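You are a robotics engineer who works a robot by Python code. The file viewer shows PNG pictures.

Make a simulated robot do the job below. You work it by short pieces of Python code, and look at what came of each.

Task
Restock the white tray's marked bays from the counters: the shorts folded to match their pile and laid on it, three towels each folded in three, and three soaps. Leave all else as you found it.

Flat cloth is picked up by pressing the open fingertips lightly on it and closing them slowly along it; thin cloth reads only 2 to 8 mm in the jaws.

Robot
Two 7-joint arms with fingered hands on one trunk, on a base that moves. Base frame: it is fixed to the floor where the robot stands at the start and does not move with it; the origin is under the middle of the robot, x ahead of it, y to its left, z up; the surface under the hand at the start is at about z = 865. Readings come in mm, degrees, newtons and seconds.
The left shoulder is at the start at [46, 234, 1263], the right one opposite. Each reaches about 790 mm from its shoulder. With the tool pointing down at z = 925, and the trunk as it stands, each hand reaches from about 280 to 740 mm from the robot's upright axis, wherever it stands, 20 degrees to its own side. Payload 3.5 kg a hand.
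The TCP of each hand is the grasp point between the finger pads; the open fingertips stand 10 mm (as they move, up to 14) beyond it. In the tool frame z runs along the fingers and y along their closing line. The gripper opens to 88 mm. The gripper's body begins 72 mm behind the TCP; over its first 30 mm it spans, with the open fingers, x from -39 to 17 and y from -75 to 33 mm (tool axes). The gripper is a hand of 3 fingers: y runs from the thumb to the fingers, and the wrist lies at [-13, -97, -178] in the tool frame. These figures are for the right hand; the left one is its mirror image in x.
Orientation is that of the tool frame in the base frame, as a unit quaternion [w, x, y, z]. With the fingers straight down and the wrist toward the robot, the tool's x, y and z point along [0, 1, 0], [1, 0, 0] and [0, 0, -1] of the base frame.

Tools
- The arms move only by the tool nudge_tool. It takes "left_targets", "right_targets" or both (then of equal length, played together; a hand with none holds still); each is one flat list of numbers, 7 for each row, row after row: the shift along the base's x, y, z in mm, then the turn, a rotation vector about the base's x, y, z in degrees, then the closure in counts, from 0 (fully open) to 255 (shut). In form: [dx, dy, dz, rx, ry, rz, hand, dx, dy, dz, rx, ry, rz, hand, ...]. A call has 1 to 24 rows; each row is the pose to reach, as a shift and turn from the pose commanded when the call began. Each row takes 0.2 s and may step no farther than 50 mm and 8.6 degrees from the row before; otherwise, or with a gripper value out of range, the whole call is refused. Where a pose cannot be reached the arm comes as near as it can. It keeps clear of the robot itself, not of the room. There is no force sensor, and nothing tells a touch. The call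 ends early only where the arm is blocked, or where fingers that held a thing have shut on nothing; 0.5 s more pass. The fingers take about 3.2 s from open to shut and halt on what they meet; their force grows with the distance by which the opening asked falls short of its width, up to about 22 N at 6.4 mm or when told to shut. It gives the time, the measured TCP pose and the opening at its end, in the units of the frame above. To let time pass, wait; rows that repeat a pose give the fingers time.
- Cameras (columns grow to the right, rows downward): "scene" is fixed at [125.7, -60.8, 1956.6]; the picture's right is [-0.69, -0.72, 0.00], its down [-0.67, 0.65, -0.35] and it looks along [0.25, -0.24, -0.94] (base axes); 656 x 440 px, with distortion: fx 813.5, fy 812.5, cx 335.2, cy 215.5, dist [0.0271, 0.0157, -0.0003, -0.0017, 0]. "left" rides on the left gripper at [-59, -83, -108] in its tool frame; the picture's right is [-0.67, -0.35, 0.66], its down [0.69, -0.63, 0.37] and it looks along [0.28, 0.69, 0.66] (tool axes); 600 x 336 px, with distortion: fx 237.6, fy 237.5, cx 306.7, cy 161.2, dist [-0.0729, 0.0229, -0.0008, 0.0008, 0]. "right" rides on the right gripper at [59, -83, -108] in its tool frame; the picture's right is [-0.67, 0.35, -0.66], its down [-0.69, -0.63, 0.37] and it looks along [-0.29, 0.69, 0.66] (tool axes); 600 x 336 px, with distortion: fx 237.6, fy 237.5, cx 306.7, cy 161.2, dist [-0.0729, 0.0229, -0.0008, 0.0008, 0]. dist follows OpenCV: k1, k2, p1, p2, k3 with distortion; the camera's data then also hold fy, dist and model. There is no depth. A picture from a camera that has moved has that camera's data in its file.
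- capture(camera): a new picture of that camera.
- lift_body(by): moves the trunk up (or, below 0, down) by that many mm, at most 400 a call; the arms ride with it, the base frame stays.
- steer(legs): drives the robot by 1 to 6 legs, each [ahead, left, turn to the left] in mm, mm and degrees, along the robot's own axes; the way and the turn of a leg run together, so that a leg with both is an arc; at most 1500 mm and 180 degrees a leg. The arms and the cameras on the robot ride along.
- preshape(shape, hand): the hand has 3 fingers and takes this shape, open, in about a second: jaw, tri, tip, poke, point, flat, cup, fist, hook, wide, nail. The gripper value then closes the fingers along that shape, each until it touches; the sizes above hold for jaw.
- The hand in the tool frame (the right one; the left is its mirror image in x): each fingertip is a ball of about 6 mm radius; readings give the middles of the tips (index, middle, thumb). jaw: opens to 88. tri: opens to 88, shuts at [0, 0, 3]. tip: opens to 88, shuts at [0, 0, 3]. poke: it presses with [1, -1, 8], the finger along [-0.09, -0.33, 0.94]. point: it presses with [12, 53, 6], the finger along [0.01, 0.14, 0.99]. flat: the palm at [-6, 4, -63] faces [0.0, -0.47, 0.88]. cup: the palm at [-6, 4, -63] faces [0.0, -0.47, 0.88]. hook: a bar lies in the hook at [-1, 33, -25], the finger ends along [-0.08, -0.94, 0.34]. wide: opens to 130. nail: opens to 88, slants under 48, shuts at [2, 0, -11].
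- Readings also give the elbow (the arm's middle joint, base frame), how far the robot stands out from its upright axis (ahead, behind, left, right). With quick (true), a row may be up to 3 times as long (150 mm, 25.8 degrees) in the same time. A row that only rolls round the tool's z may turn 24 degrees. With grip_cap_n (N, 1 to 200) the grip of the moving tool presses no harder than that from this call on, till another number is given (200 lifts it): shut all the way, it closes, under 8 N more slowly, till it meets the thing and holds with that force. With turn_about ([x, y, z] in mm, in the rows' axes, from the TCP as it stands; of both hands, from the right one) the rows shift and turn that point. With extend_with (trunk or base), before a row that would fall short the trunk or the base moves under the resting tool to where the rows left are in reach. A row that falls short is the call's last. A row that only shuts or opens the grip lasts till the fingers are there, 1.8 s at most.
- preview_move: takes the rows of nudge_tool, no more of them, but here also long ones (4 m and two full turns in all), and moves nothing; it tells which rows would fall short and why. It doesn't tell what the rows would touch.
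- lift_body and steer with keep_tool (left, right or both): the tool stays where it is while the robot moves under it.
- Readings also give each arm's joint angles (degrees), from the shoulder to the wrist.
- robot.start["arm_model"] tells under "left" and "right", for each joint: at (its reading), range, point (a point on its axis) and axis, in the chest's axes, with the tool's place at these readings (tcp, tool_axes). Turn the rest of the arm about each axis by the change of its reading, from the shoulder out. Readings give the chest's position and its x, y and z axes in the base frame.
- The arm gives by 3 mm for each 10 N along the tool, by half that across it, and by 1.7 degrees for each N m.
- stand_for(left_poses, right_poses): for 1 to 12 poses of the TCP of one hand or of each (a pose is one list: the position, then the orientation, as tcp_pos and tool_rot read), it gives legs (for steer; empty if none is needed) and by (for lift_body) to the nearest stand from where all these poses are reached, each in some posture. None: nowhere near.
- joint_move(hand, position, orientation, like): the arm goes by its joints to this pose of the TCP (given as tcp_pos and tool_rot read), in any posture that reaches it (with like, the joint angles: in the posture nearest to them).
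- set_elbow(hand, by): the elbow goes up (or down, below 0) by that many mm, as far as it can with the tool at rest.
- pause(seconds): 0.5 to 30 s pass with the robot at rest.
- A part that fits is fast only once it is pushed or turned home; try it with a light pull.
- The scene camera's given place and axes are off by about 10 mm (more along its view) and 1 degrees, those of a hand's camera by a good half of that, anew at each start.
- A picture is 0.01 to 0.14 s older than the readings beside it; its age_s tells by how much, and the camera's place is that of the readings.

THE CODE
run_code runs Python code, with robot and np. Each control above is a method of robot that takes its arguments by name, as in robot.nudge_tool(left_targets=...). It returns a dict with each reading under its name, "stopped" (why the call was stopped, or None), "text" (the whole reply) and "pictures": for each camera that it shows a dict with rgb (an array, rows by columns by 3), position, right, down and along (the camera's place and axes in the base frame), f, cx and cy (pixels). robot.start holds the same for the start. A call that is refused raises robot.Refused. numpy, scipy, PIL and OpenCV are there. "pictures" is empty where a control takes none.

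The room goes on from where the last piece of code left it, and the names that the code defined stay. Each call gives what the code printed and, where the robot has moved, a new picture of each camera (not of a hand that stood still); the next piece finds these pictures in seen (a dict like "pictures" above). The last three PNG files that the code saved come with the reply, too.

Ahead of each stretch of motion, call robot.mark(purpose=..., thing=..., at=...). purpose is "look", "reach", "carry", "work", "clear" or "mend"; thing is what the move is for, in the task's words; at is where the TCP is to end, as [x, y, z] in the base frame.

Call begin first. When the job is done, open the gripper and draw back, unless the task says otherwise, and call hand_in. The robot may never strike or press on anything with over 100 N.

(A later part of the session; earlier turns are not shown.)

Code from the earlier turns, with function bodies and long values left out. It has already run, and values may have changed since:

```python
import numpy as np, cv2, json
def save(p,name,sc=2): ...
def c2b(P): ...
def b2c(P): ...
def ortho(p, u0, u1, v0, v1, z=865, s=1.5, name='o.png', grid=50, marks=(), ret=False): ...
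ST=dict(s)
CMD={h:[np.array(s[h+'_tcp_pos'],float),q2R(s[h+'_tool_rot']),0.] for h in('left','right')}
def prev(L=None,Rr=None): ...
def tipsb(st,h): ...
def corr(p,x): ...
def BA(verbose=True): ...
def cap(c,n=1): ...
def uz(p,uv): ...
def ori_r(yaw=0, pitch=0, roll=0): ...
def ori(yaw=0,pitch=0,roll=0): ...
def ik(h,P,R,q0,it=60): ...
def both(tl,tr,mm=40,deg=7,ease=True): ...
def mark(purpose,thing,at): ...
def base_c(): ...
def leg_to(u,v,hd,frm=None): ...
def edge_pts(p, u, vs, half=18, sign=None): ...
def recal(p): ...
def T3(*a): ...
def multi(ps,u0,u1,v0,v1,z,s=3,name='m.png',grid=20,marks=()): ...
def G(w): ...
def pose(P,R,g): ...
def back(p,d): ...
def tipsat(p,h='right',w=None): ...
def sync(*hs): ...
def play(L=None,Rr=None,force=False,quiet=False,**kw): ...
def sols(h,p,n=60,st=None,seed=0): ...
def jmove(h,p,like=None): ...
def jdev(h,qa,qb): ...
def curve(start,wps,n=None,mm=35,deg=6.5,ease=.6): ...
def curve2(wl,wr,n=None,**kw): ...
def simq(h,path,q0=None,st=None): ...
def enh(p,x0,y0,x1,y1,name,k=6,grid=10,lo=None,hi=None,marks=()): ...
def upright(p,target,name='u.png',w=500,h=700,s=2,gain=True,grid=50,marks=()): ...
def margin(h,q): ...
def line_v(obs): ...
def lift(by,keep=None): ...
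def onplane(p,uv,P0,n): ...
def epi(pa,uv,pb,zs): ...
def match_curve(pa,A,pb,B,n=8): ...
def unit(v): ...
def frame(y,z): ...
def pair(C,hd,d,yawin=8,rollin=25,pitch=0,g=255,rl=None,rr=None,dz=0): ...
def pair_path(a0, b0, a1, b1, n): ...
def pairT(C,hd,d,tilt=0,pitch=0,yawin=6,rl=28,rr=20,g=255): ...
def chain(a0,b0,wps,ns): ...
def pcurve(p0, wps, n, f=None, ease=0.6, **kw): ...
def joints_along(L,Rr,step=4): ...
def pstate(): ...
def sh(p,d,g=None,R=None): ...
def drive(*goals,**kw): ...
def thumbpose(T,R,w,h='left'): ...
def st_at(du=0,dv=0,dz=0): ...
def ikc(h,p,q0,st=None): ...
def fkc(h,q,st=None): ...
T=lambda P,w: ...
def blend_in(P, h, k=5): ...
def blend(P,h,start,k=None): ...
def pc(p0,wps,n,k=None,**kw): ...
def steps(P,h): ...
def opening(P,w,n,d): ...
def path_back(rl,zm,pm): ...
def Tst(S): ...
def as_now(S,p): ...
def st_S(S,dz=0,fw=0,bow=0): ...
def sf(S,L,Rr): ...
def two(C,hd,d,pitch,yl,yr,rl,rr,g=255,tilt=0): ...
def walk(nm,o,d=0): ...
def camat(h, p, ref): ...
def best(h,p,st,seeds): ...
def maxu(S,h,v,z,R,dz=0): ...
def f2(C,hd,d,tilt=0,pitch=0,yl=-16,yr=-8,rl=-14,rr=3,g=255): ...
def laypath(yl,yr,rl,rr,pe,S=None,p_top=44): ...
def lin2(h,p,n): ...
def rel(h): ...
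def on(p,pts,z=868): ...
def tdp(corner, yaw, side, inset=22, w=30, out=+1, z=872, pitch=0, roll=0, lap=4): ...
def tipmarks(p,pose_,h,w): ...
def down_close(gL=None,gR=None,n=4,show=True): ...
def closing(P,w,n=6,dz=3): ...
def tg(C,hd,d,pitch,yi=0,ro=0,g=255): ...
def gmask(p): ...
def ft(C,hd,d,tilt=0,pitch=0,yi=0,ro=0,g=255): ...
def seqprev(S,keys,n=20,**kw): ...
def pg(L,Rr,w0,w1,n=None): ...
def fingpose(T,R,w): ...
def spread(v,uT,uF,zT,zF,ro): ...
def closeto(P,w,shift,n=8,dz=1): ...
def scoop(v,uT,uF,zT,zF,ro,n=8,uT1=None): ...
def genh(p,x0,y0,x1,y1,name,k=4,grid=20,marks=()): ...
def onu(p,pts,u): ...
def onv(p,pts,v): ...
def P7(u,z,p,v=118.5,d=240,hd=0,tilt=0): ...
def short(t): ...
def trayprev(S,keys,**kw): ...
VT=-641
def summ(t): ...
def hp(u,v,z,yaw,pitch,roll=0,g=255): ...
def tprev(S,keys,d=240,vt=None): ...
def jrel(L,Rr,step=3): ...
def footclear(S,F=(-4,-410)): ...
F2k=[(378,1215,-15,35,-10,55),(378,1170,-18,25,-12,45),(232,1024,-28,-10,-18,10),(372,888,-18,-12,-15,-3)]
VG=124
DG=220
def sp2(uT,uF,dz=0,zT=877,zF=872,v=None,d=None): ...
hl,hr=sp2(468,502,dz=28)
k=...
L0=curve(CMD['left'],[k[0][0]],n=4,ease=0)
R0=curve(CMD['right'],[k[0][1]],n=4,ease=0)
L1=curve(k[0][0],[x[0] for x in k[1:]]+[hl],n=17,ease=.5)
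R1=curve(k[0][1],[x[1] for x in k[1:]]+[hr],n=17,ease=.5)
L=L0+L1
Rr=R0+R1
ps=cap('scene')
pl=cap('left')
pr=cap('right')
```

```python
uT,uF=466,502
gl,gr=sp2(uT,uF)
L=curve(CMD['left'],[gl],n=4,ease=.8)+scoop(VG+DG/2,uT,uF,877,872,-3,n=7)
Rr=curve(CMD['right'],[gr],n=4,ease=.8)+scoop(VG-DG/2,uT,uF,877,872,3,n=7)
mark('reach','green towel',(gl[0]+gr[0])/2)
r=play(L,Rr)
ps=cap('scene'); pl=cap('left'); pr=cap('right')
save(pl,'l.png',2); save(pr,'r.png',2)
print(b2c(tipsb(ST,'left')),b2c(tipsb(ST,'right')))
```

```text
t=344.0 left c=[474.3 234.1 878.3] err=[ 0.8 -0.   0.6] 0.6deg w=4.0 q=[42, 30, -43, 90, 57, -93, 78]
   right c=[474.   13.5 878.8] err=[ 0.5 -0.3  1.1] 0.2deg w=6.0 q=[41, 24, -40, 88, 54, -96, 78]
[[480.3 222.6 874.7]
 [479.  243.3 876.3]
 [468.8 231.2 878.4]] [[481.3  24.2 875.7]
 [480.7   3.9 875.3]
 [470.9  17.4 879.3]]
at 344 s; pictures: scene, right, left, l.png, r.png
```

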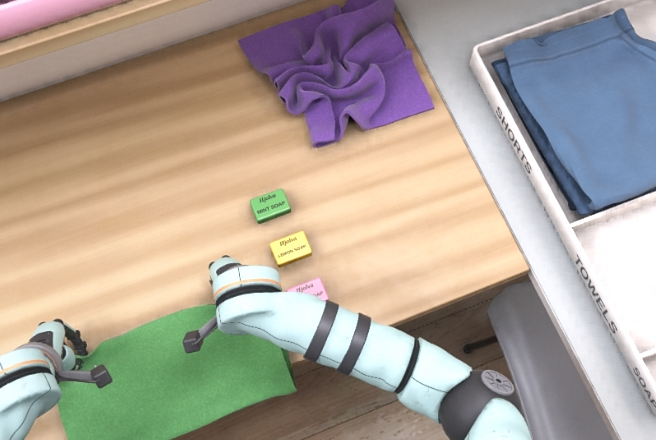

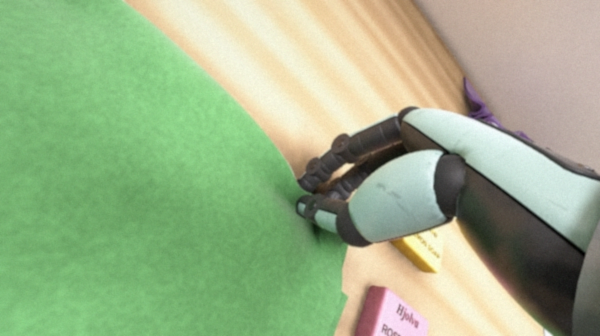

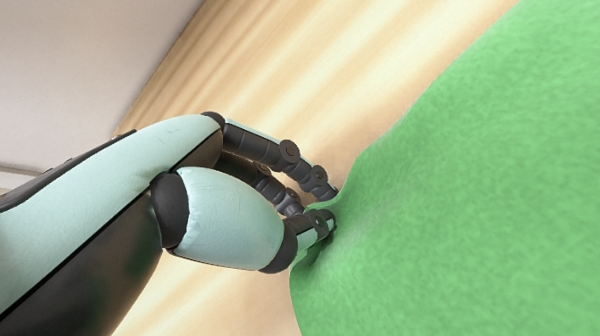

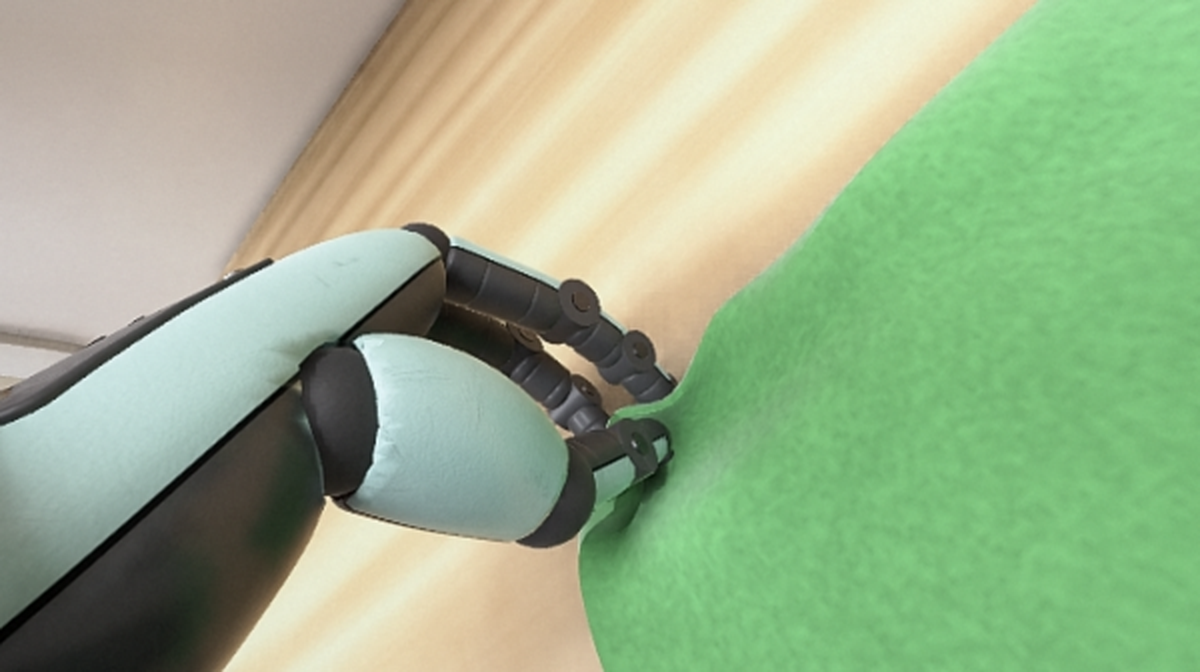

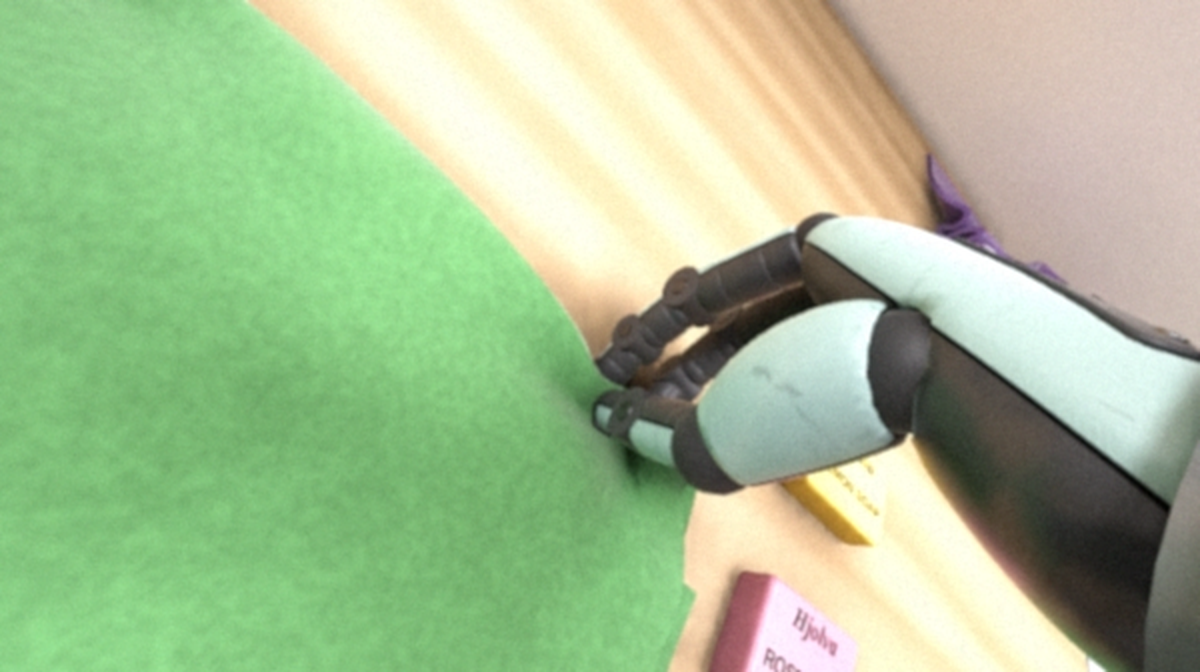

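```python
pr=cap('right',4)
enh(pr,270,150,370,260,'a.png',k=9)
```

```text
at 345 s; pictures: a.png
```

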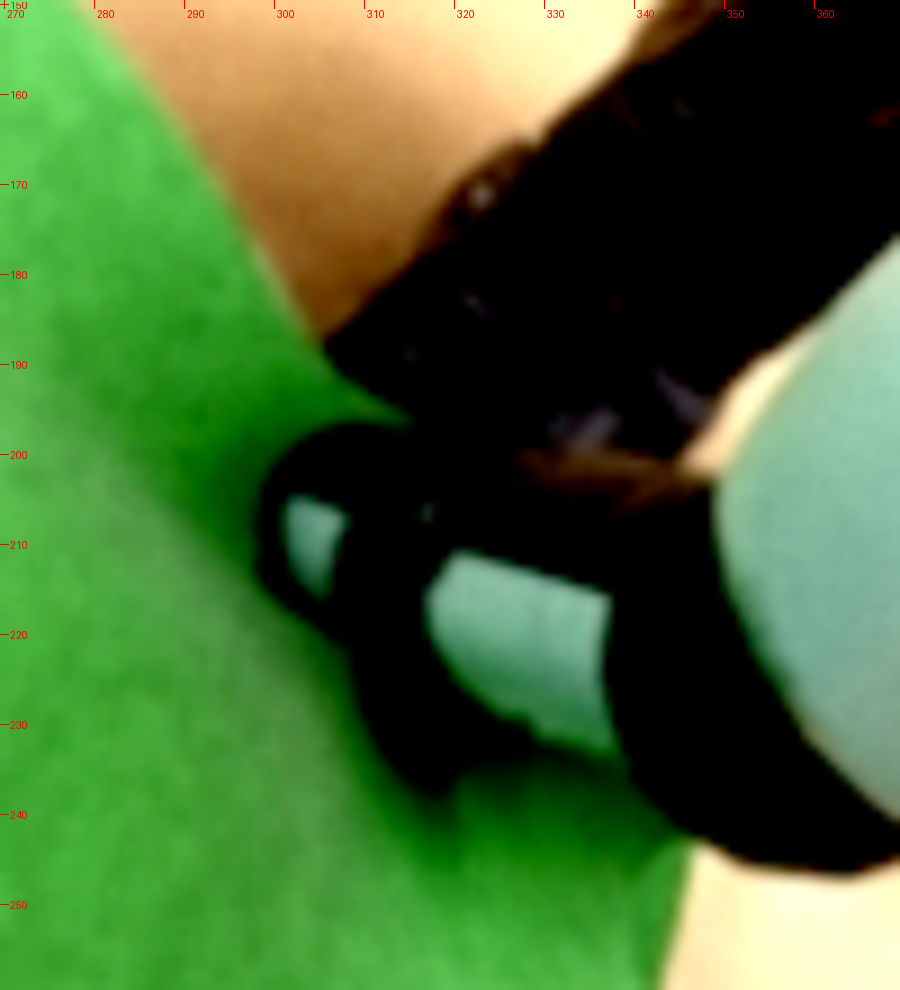

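```python
print(b2c(CMD['left'][0]),b2c(CMD['right'][0]))
g0=P7(473.5,877.7,-10,v=VG,d=DG)
g1=P7(474,930,-2,v=VG,d=DG)
L,Rr=pc(g0,[g1],6,f=ft,ro=3,ease=.8)
mark('carry','green towel',c2b(g1[:3]))
r=play(L,Rr)
ps=cap('scene'); pl=cap('left'); pr=cap('right')
save(pl,'l.png',2); save(pr,'r.png',2)
```

```text
[473.5 234.2 877.7] [473.5  13.8 877.7]
t=346.2 left c=[474.5 234.5 929.7] err=[ 0.5  0.5 -0.3] 0.2deg w=3.5 q=[42, 33, -41, 101, 54, -97, 84]
   right c=[474.7  14.2 929.9] err=[ 0.7  0.2 -0.1] 0.1deg w=4.8 q=[41, 27, -39, 99, 52, -101, 84]
at 346 s; pictures: scene, right, left, l.png, r.png
```

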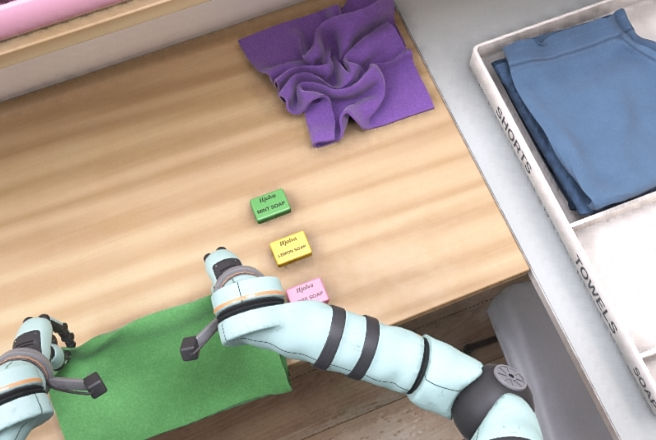

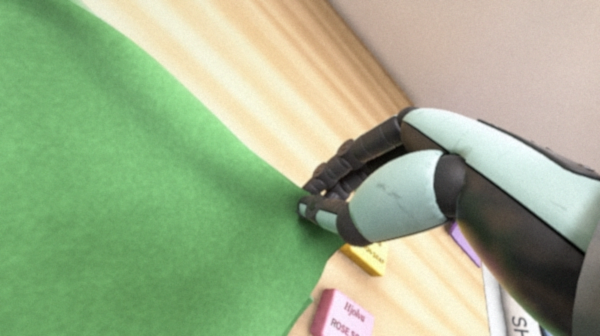

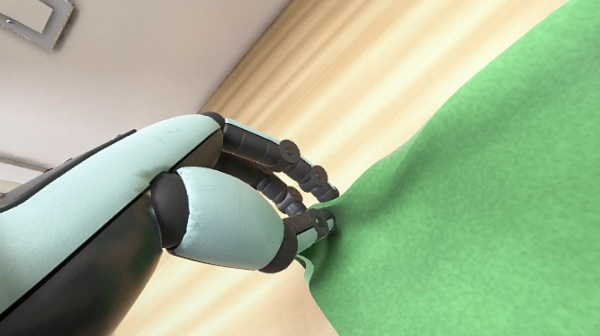

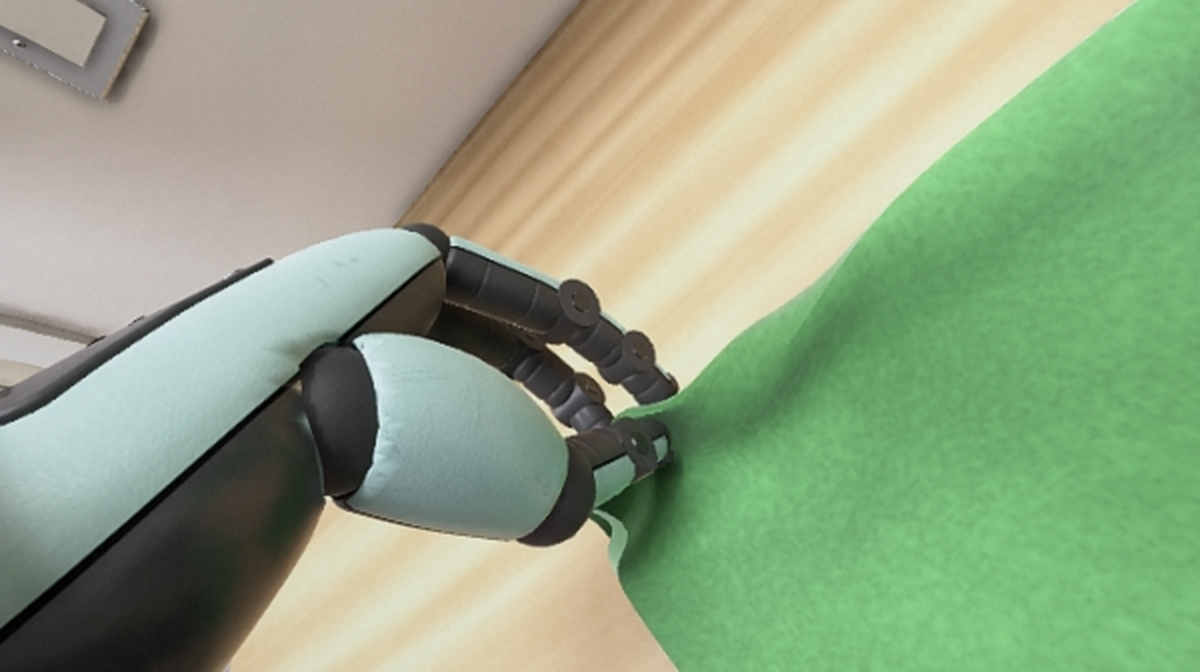

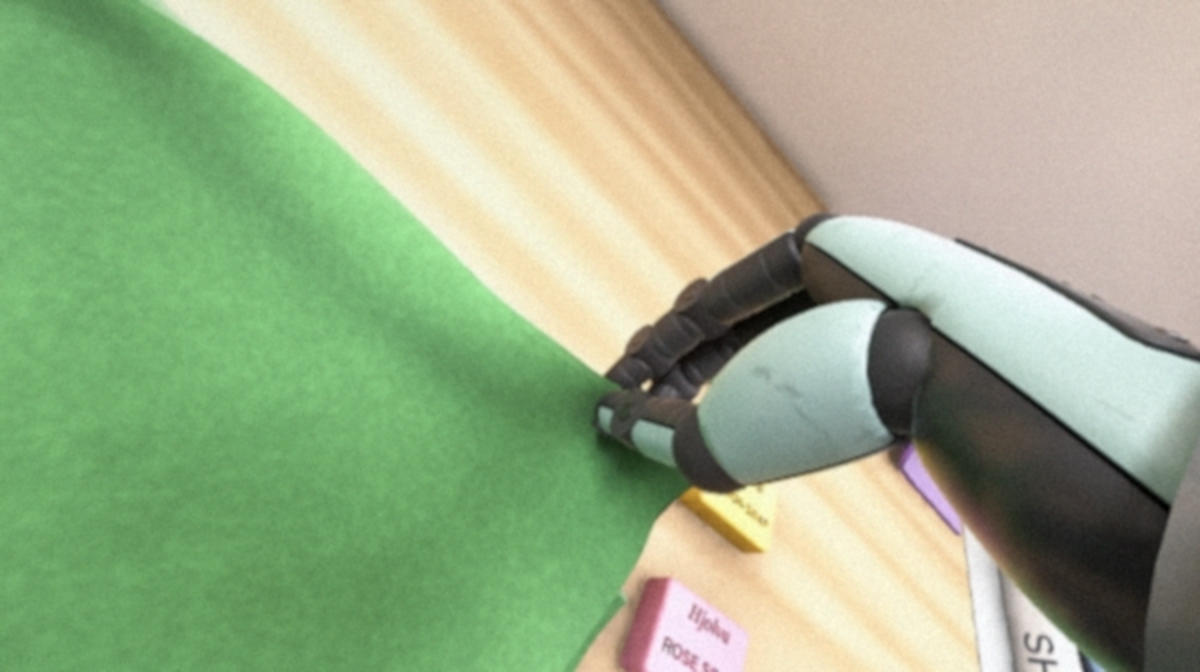

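```python
g2=(439,-9,1228,20,226,0,38)
w=[(466,124,1050,0,225,0,12),(455,115,1170,2,226,0,28),(448,75,1216,8,226,0,35),g2]
L,Rr=pc(g1,w,22,f=ft,ro=3,ease=.7)
print(steps(L,'left'),steps(Rr,'right'),prev(L,Rr)); jrel(L,Rr,6)
```

```text
(np.float64(26.7), np.float64(3.6)) (np.float64(26.6), np.float64(3.5)) every row is in reach
l 5 [  44   35  -37  114   55 -108   91] 0 tcp [ 510.  125. 1018.] elb [ 250.  372. 1073.] wr [ 388.  144. 1181.]
l 11 [  53   34  -32  129   57 -129  103] 0 tcp [ 494.  117. 1165.] elb [ 283.  357. 1109.] wr [ 323.  129. 1279.]
l 17 [  58    0  -35  122   39 -163  113] 0 tcp [ 457.   31. 1225.] elb [ 286.  179. 1083.] wr [ 270.    2. 1308.]
l 21 [  59  -12  -37  112   24 -163  112] 0 tcp [ 442.  -14. 1228.] elb [ 264.  119. 1085.] wr [ 259.  -61. 1310.]
r 5 [  43   29  -35  113   53 -111   90] 0 tcp [ 510. -100. 1018.] elb [ 250. -339. 1057.] wr [ 386. -118. 1182.]
r 11 [  50   32  -28  127   54 -123   94] 0 tcp [ 501. -108. 1165.] elb [ 275. -346. 1094.] wr [ 336. -132. 1276.]
r 17 [ 42  49 -10 129  59 -89  67] 0 tcp [ 512. -188. 1225.] elb [ 226. -434. 1118.] wr [ 337. -249. 1308.]
r 21 [ 36  54  -3 124  68 -75  50] 0 tcp [ 519. -227. 1228.] elb [ 196. -460. 1120.] wr [ 351. -304. 1305.]
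at 346 s; pictures: scene
```

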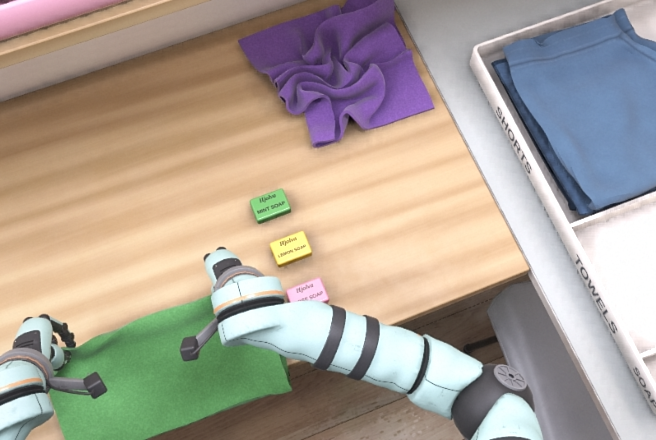

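```python
ST_T=(48,-125,-39)
def k2(u,v,z,hd,d,p,yl=0,yr=0,g=255): return two((u,v,z),hd,d,p,yl,yr,-3,3,g)
ks=[k2(466,124,1050,0,225,12),k2(458,115,1170,2,226,28,-3,0),k2(456,75,1214,8,226,34,-8,-2),k2(455,0,1225,18,226,38,-14,-5)]
L,Rr=curve2([k[0] for k in ks],[k[1] for k in ks],n=22,ease=.7)
print(len(L),prev(L,Rr))
def tkeys(keys,d=226,vt=None):
    vt=vt or VT
    return [hp(k[0],vt+d/2,k[1],k[2],k[3],-3) for k in keys],[hp(k[0],vt-d/2,k[1],k[4],k[5],3) for k in keys]
a,b=tkeys(F2k)
L2,R2=curve2([k[0] for k in ks]+[as_now(ST_T,p) for p in a],[k[1] for k in ks]+[as_now(ST_T,p) for p in b])
print(len(L2),summ(prev(L2,R2))); jrel(L2,R2,5)
```

```text
22 every row is in reach
34 OK
l 4 [  44   36  -37  114   55 -108   91] 0 tcp [ 510.  126. 1020.] elb [ 249.  376. 1075.] wr [ 389.  149. 1181.]
l 9 [  52   36  -31  128   57 -123   99] 0 tcp [ 497.  118. 1163.] elb [ 278.  368. 1109.] wr [ 332.  140. 1276.]
l 14 [  67    5  -42  114   49 -157  123] 0 tcp [ 470.  -24. 1225.] elb [ 313.  189. 1126.] wr [ 285.  -33. 1306.]
l 19 [  74  -11  -40   77   49 -149  131] 0 tcp [ 503. -113. 1147.] elb [ 292.  103. 1149.] wr [ 355. -145. 1279.]
l 24 [  66  -22  -42   69   61 -141  132] 0 tcp [ 396. -199. 1028.] elb [ 247.   65. 1115.] wr [ 323. -193. 1217.]
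l 29 [  62  -14  -50   61   54 -118  124] 0 tcp [ 443. -161.  935.] elb [ 261.  103. 1094.] wr [ 375. -159. 1125.]
l 33 [  64   -8  -51   49   50 -100  113] 0 tcp [ 505. -111.  888.] elb [ 280.  128. 1102.] wr [ 445. -106. 1081.]
r 4 [  43   29  -35  113   53 -112   90] 0 tcp [ 509.  -99. 1021.] elb [ 250. -339. 1057.] wr [ 386. -118. 1182.]
r 9 [  50   32  -28  127   54 -122   93] 0 tcp [ 504. -109. 1165.] elb [ 275. -346. 1094.] wr [ 336. -132. 1276.]
r 14 [ 36  53  -4 117  59 -65  46] 0 tcp [ 558. -245. 1224.] elb [ 198. -456. 1116.] wr [ 380. -319. 1291.]
r 19 [ 42  55 -17  86  85 -39   1] 0 tcp [ 645. -288. 1148.] elb [ 216. -453. 1136.] wr [ 482. -385. 1222.]
r 24 [ 29  71 -21  93  94 -55  12] 0 tcp [ 538. -375. 1029.] elb [ 145. -507. 1167.] wr [ 424. -445. 1186.]
r 29 [ 41  54 -33  73  89 -61   7] 0 tcp [ 585. -337.  935.] elb [ 215. -447. 1123.] wr [ 497. -396. 1106.]
r 33 [ 57  34 -37  38  88 -60  -8] 0 tcp [ 647. -287.  888.] elb [ 294. -343. 1125.] wr [ 576. -337. 1068.]
at 346 s; pictures: scene
```

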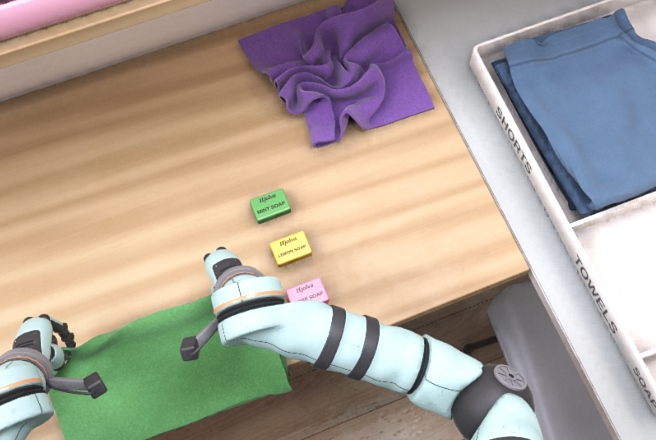

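```python
mark('carry','green towel',c2b([455,0,1225]))
r=play(L,Rr)
ps=cap('scene'); pl=cap('left'); pr=cap('right')
save(ps,'s.png',2);save(pl,'l.png',2); save(pr,'r.png',2)
```

```text
t=351.7 left c=[ 421.2  106.4 1225.1] err=[ 1.2 -1.1  0.1] 0.4deg w=3.2 q=[64, 10, -41, 122, 51, -155, 120]
   right c=[ 490.6 -108.5 1224.9] err=[ 0.7 -1.1 -0.1] 0.3deg w=4.8 q=[40, 50, -6, 125, 59, -84, 60]
at 352 s; pictures: scene, right, left, s.png, l.png, r.png
```

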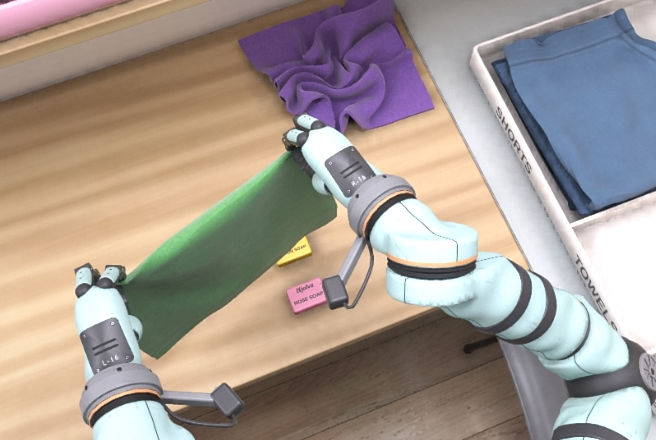

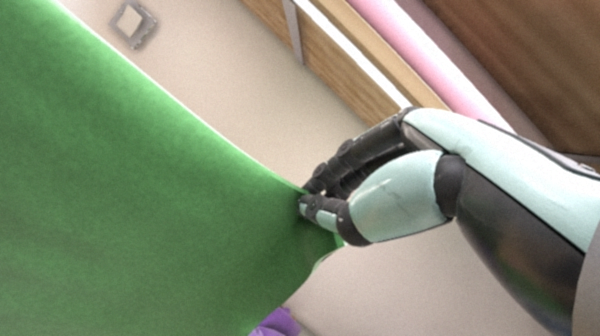

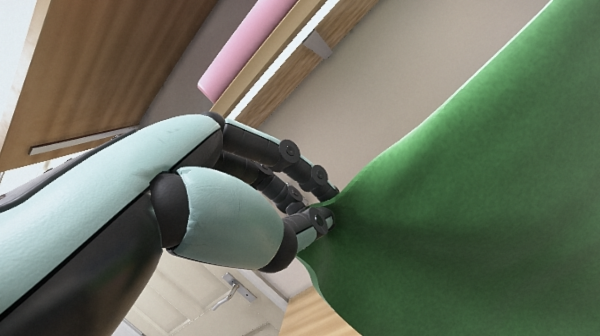

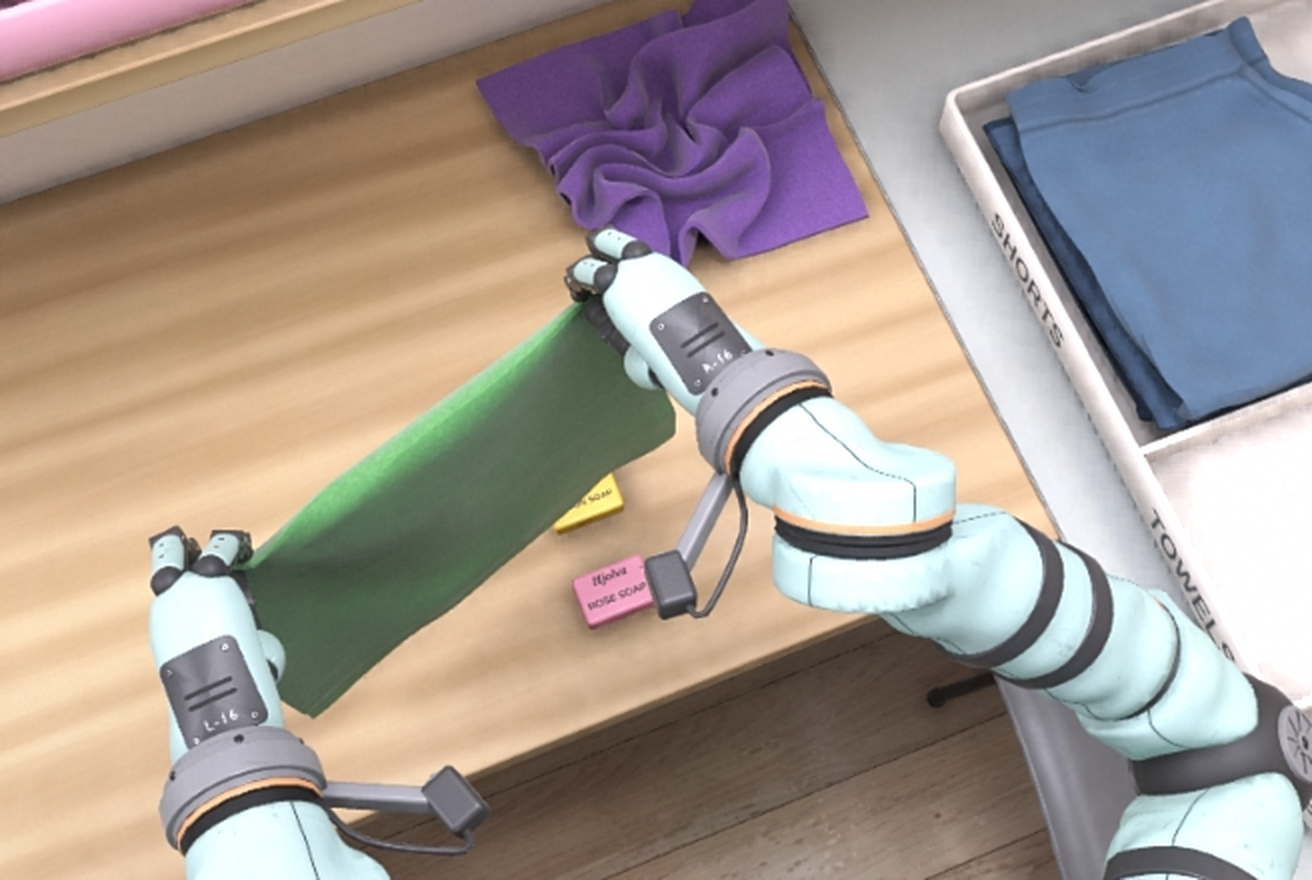

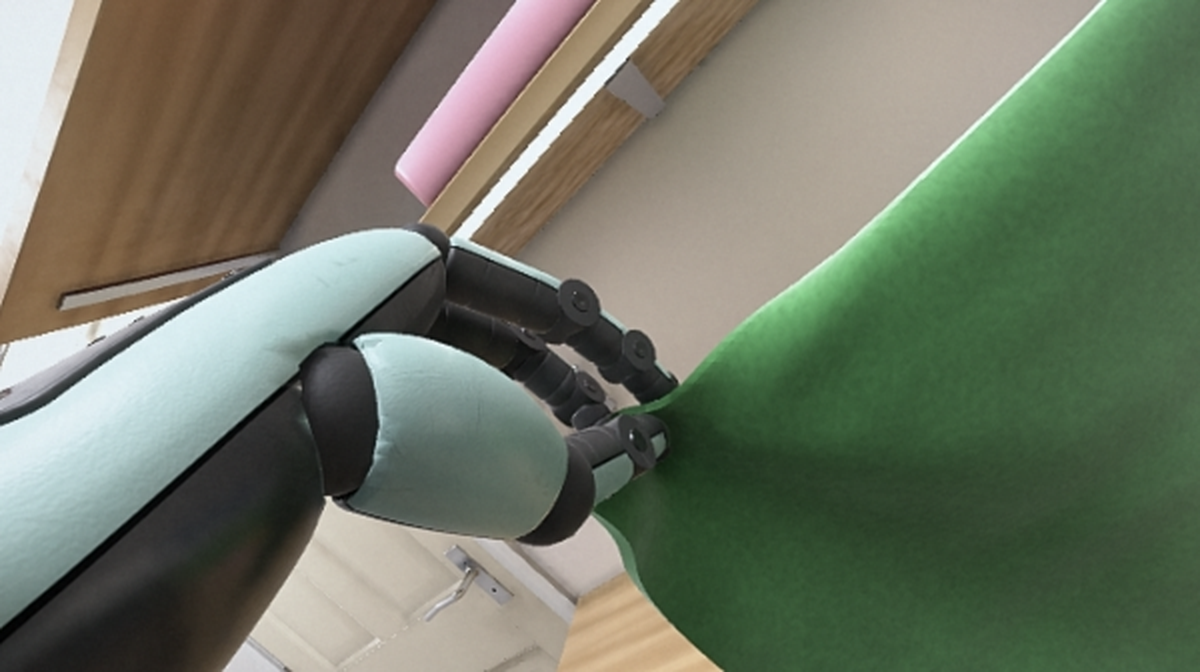

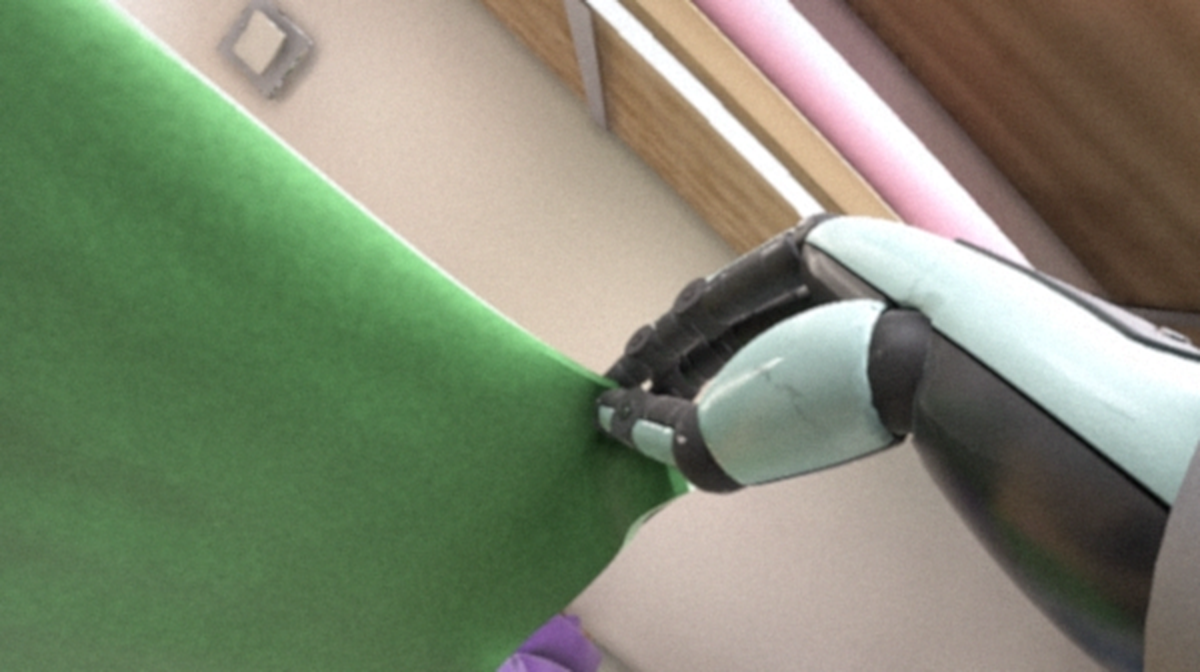

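```python
def onhang(p,pts,off=0):
    a=b2c(ST['left_tcp_pos']);b=b2c(ST['right_tcp_pos']);e=(a-b)[:2];e/=np.linalg.norm(e);n=np.array([e[1],-e[0],0])
    o=b2c(p['position']);A=np.atleast_2d(on(p,list(pts)+[pts[0]],z=o[2]-1000))[:-1];d=A-o
    t=((a+n*off-o)@n)/(d@n);P=o+d*t[:,None];c=(a+b)/2
    return np.round(np.c_[(P-c)[:,:2]@e,P[:,2]-c[2]],0)
for off in(0,5,10):
    print(off,onhang(ps,[(314/2,717/2),(400/2,645/2),(480/2,585/2),(553/2,524/2),(675/2,432/2)],off).tolist())
for z in(925,935,945): print(z,on(ps,[(314/2,717/2),(480/2,585/2),(675/2,432/2)],z=z).round().tolist())
```

```text
0 [[128.0, -270.0], [61.0, -260.0], [-2.0, -263.0], [-61.0, -254.0], [-163.0, -257.0]]
5 [[129.0, -287.0], [60.0, -277.0], [-3.0, -279.0], [-64.0, -271.0], [-167.0, -274.0]]
10 [[130.0, -304.0], [60.0, -293.0], [-5.0, -296.0], [-66.0, -287.0], [-171.0, -290.0]]
925 [[425.0, 125.0, 925.0], [468.0, -2.0, 925.0], [521.0, -162.0, 925.0]]
935 [[422.0, 124.0, 935.0], [465.0, -2.0, 935.0], [518.0, -161.0, 935.0]]
945 [[419.0, 122.0, 945.0], [462.0, -2.0, 945.0], [514.0, -159.0, 945.0]]
at 352 s; pictures: none, as the robot has not moved
```

```python
mark('carry','green towel',c2b([355,-520,1225]))
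r=drive(ST_T)
ps=cap('scene'); pl=cap('left'); pr=cap('right')
save(ps,'s.png',2);save(pl,'l.png',2); save(pr,'r.png',2)
```

```text
drive [[167.0, -196.0, -39.0]] -> [  48.3 -119.3  -38.3] None
t=355.0 left c=[ 407.3 -414.1 1224.5] err=[0. 0. 0.] 0.0deg w=0.8 q=[64, 10, -41, 122, 51, -155, 120]
   right c=[ 328.2 -625.8 1224.5] err=[0. 0. 0.] 0.0deg w=4.5 q=[40, 50, -7, 125, 59, -84, 60]
at 355 s; pictures: scene, right, left, s.png, l.png, r.png
```

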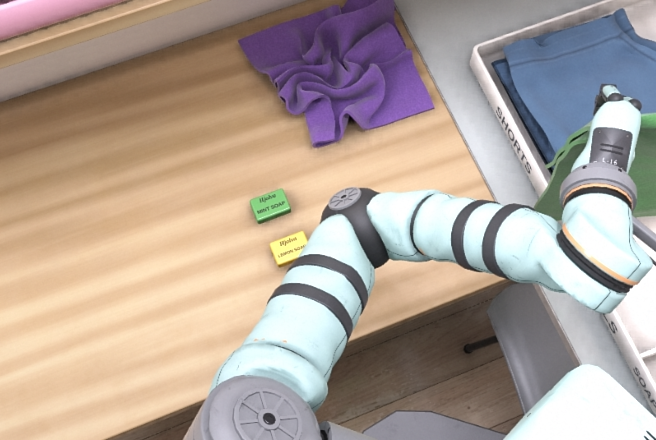

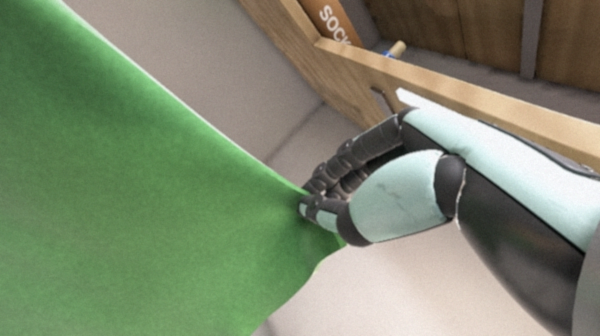

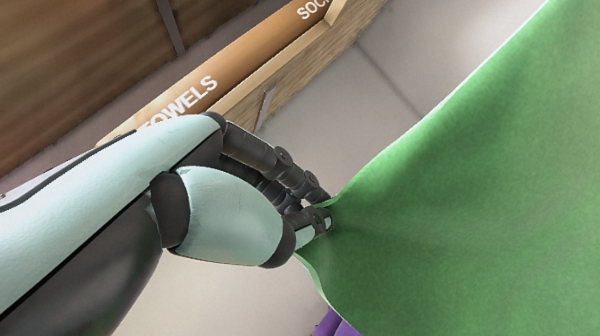

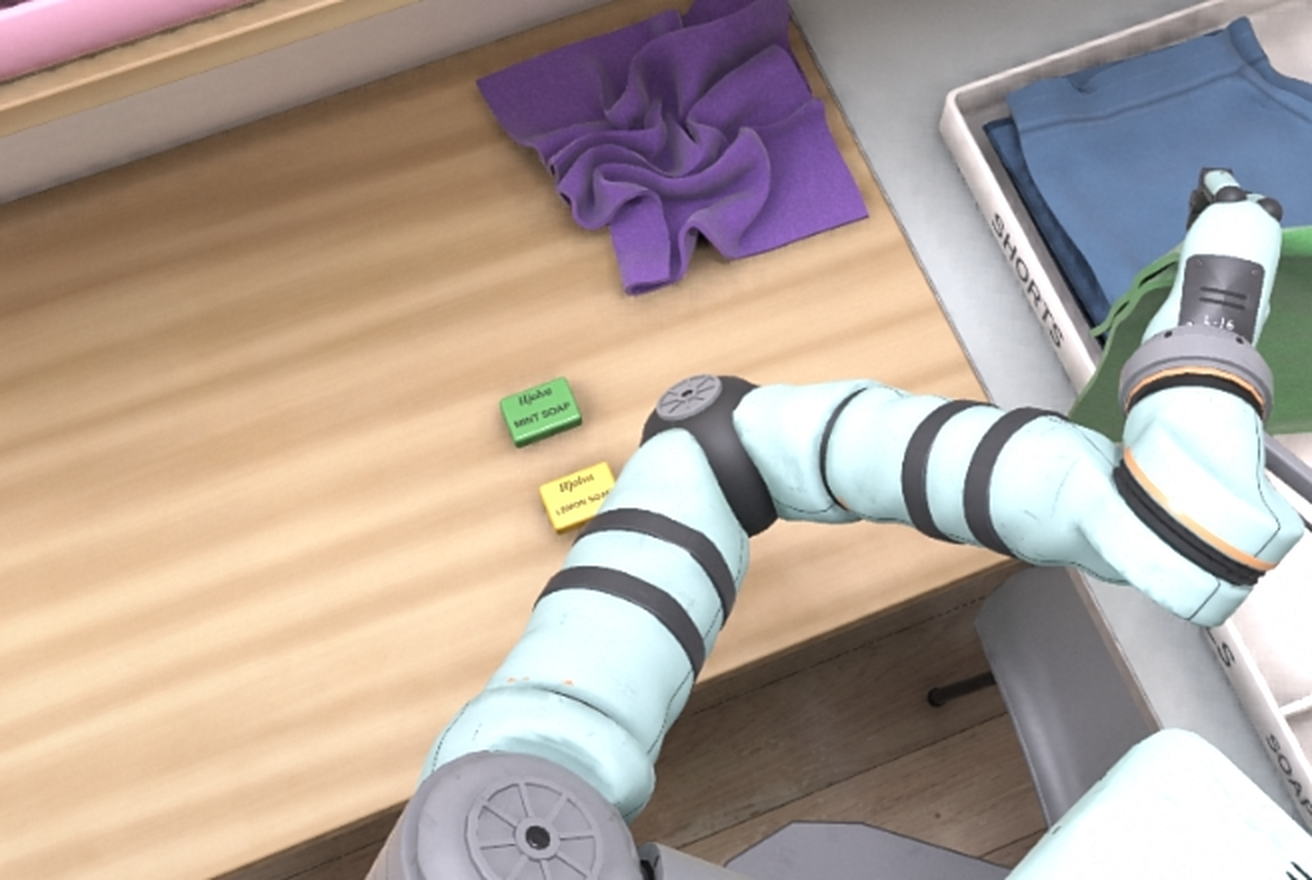

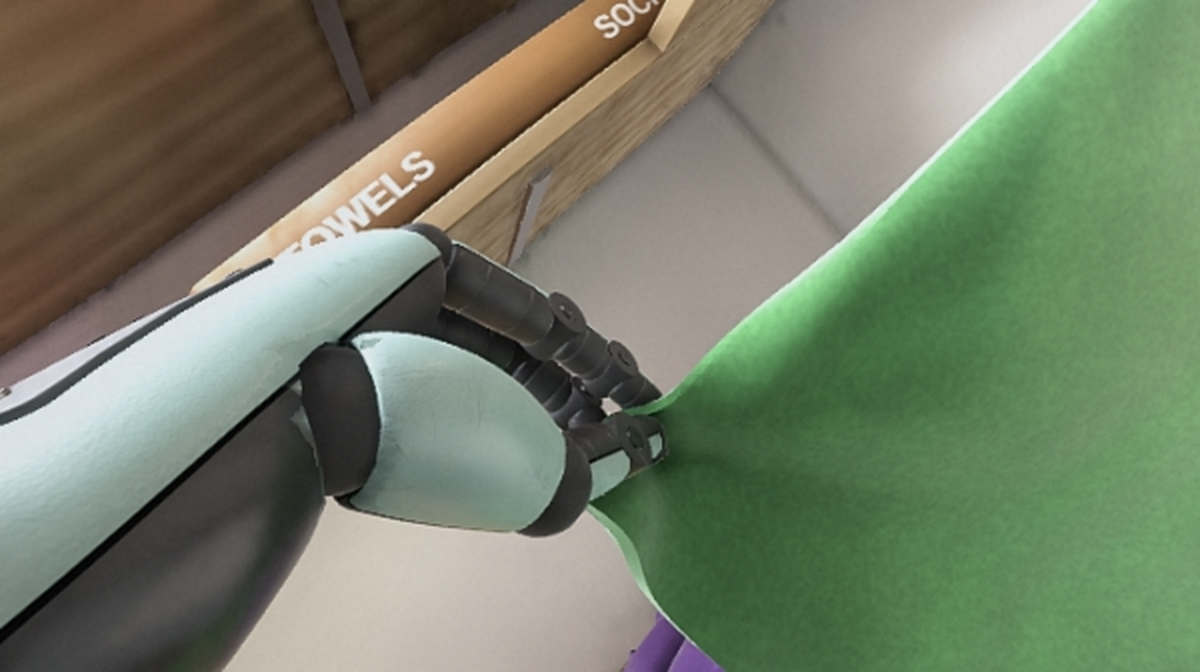

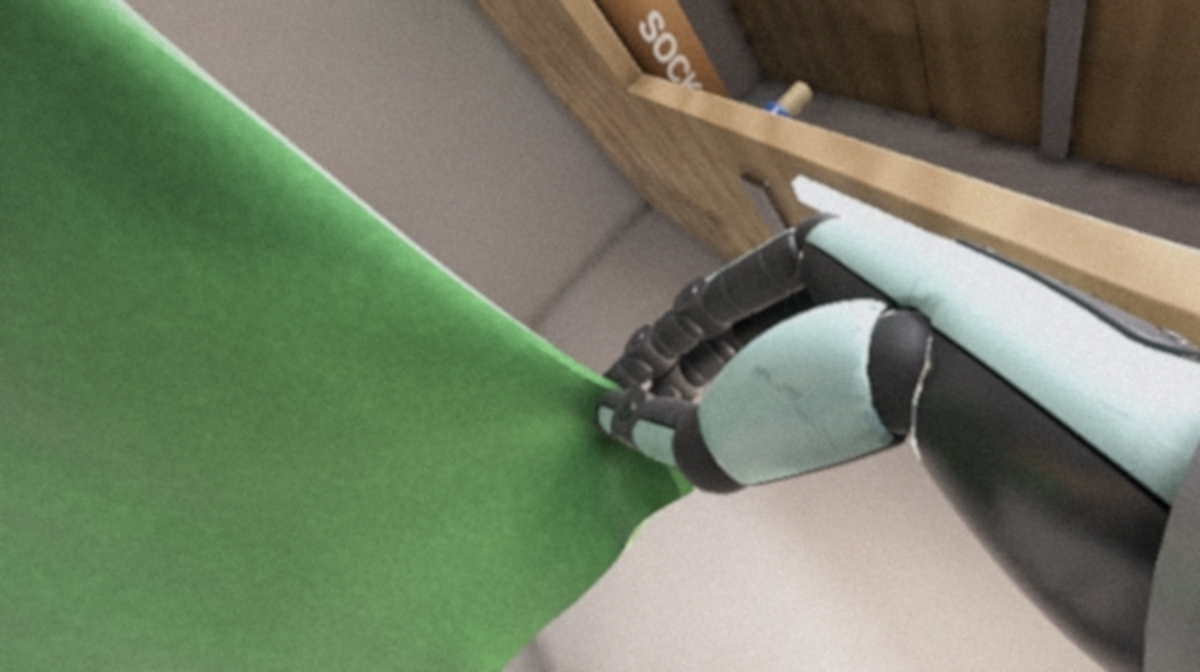

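```python
print(T3((pl,(649/2,39/2)),(pr,(630/2,92/2))))
for z in(1330,1340,1350,1360):
    o=b2c(pr['position'])
    A=on(pr,[(630/2,92/2),(800/2,160/2),(1000/2,240/2),(1195/2,318/2),(793/2,186/2),(960/2,245/2),(743/2,177/2)],z=z);print(z,A.round().tolist())
print(o)
```

```text
(array([ 613.9, -694. , 1362.8]), array([6.2, 6.2]))
1330 [[514.0, -647.0, 1330.0], [372.0, -648.0, 1330.0], [296.0, -647.0, 1330.0], [256.0, -647.0, 1330.0], [386.0, -670.0, 1330.0], [308.0, -658.0, 1330.0], [431.0, -685.0, 1330.0]]
1340 [[552.0, -665.0, 1340.0], [390.0, -666.0, 1340.0], [304.0, -665.0, 1340.0], [259.0, -665.0, 1340.0], [407.0, -692.0, 1340.0], [318.0, -678.0, 1340.0], [457.0, -709.0, 1340.0]]
1350 [[589.0, -682.0, 1350.0], [409.0, -684.0, 1350.0], [311.0, -683.0, 1350.0], [261.0, -683.0, 1350.0], [427.0, -713.0, 1350.0], [327.0, -697.0, 1350.0], [483.0, -732.0, 1350.0]]
1360 [[627.0, -700.0, 1360.0], [427.0, -703.0, 1360.0], [319.0, -701.0, 1360.0], [263.0, -701.0, 1360.0], [447.0, -734.0, 1360.0], [337.0, -717.0, 1360.0], [510.0, -755.0, 1360.0]]
[ 239.2 -515.7 1257.1]
at 355 s; pictures: none, as the robot has not moved
```

```python
VT=-636
a,b=tkeys([(352,1220,-16,36,-12,52),(362,1190,-16,28,-10,48)],d=226)
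a0=hp(378,-470,1224,-16,37,-3);b0=hp(338,-692,1224,-18,48,3)
L,Rr=curve2([a0]+a,[b0]+b,n=12,ease=.8)
print(len(L),prev(L,Rr))
a2,b2=tkeys([(366,1162,-18,24,-11,44),(227,1022,-28,-10,-18,10),(368,886,-18,-12,-15,-3)],d=226)
L2,R2=curve2([a0]+a+a2,[b0]+b+b2);print(summ(prev(L2,R2)))
mark('carry','green towel',c2b([362,VT,1190]))
r=play(L,Rr)
ps=cap('scene'); pl=cap('left'); pr=cap('right')
save(ps,'s.png',2);save(pl,'l.png',2); save(pr,'r.png',2)
```

```text
12 every row is in reach
OK
t=358.3 left c=[ 362.  -523.  1190.1] err=[-0.   0.   0.1] 0.3deg w=0.8 q=[79, -12, -42, 78, 54, -163, 144]
   right c=[ 361.6 -748.9 1189.7] err=[-0.4  0.1 -0.3] 0.3deg w=4.5 q=[39, 52, -7, 89, 90, -40, -6]
at 358 s; pictures: scene, right, left, s.png, l.png, r.png
```

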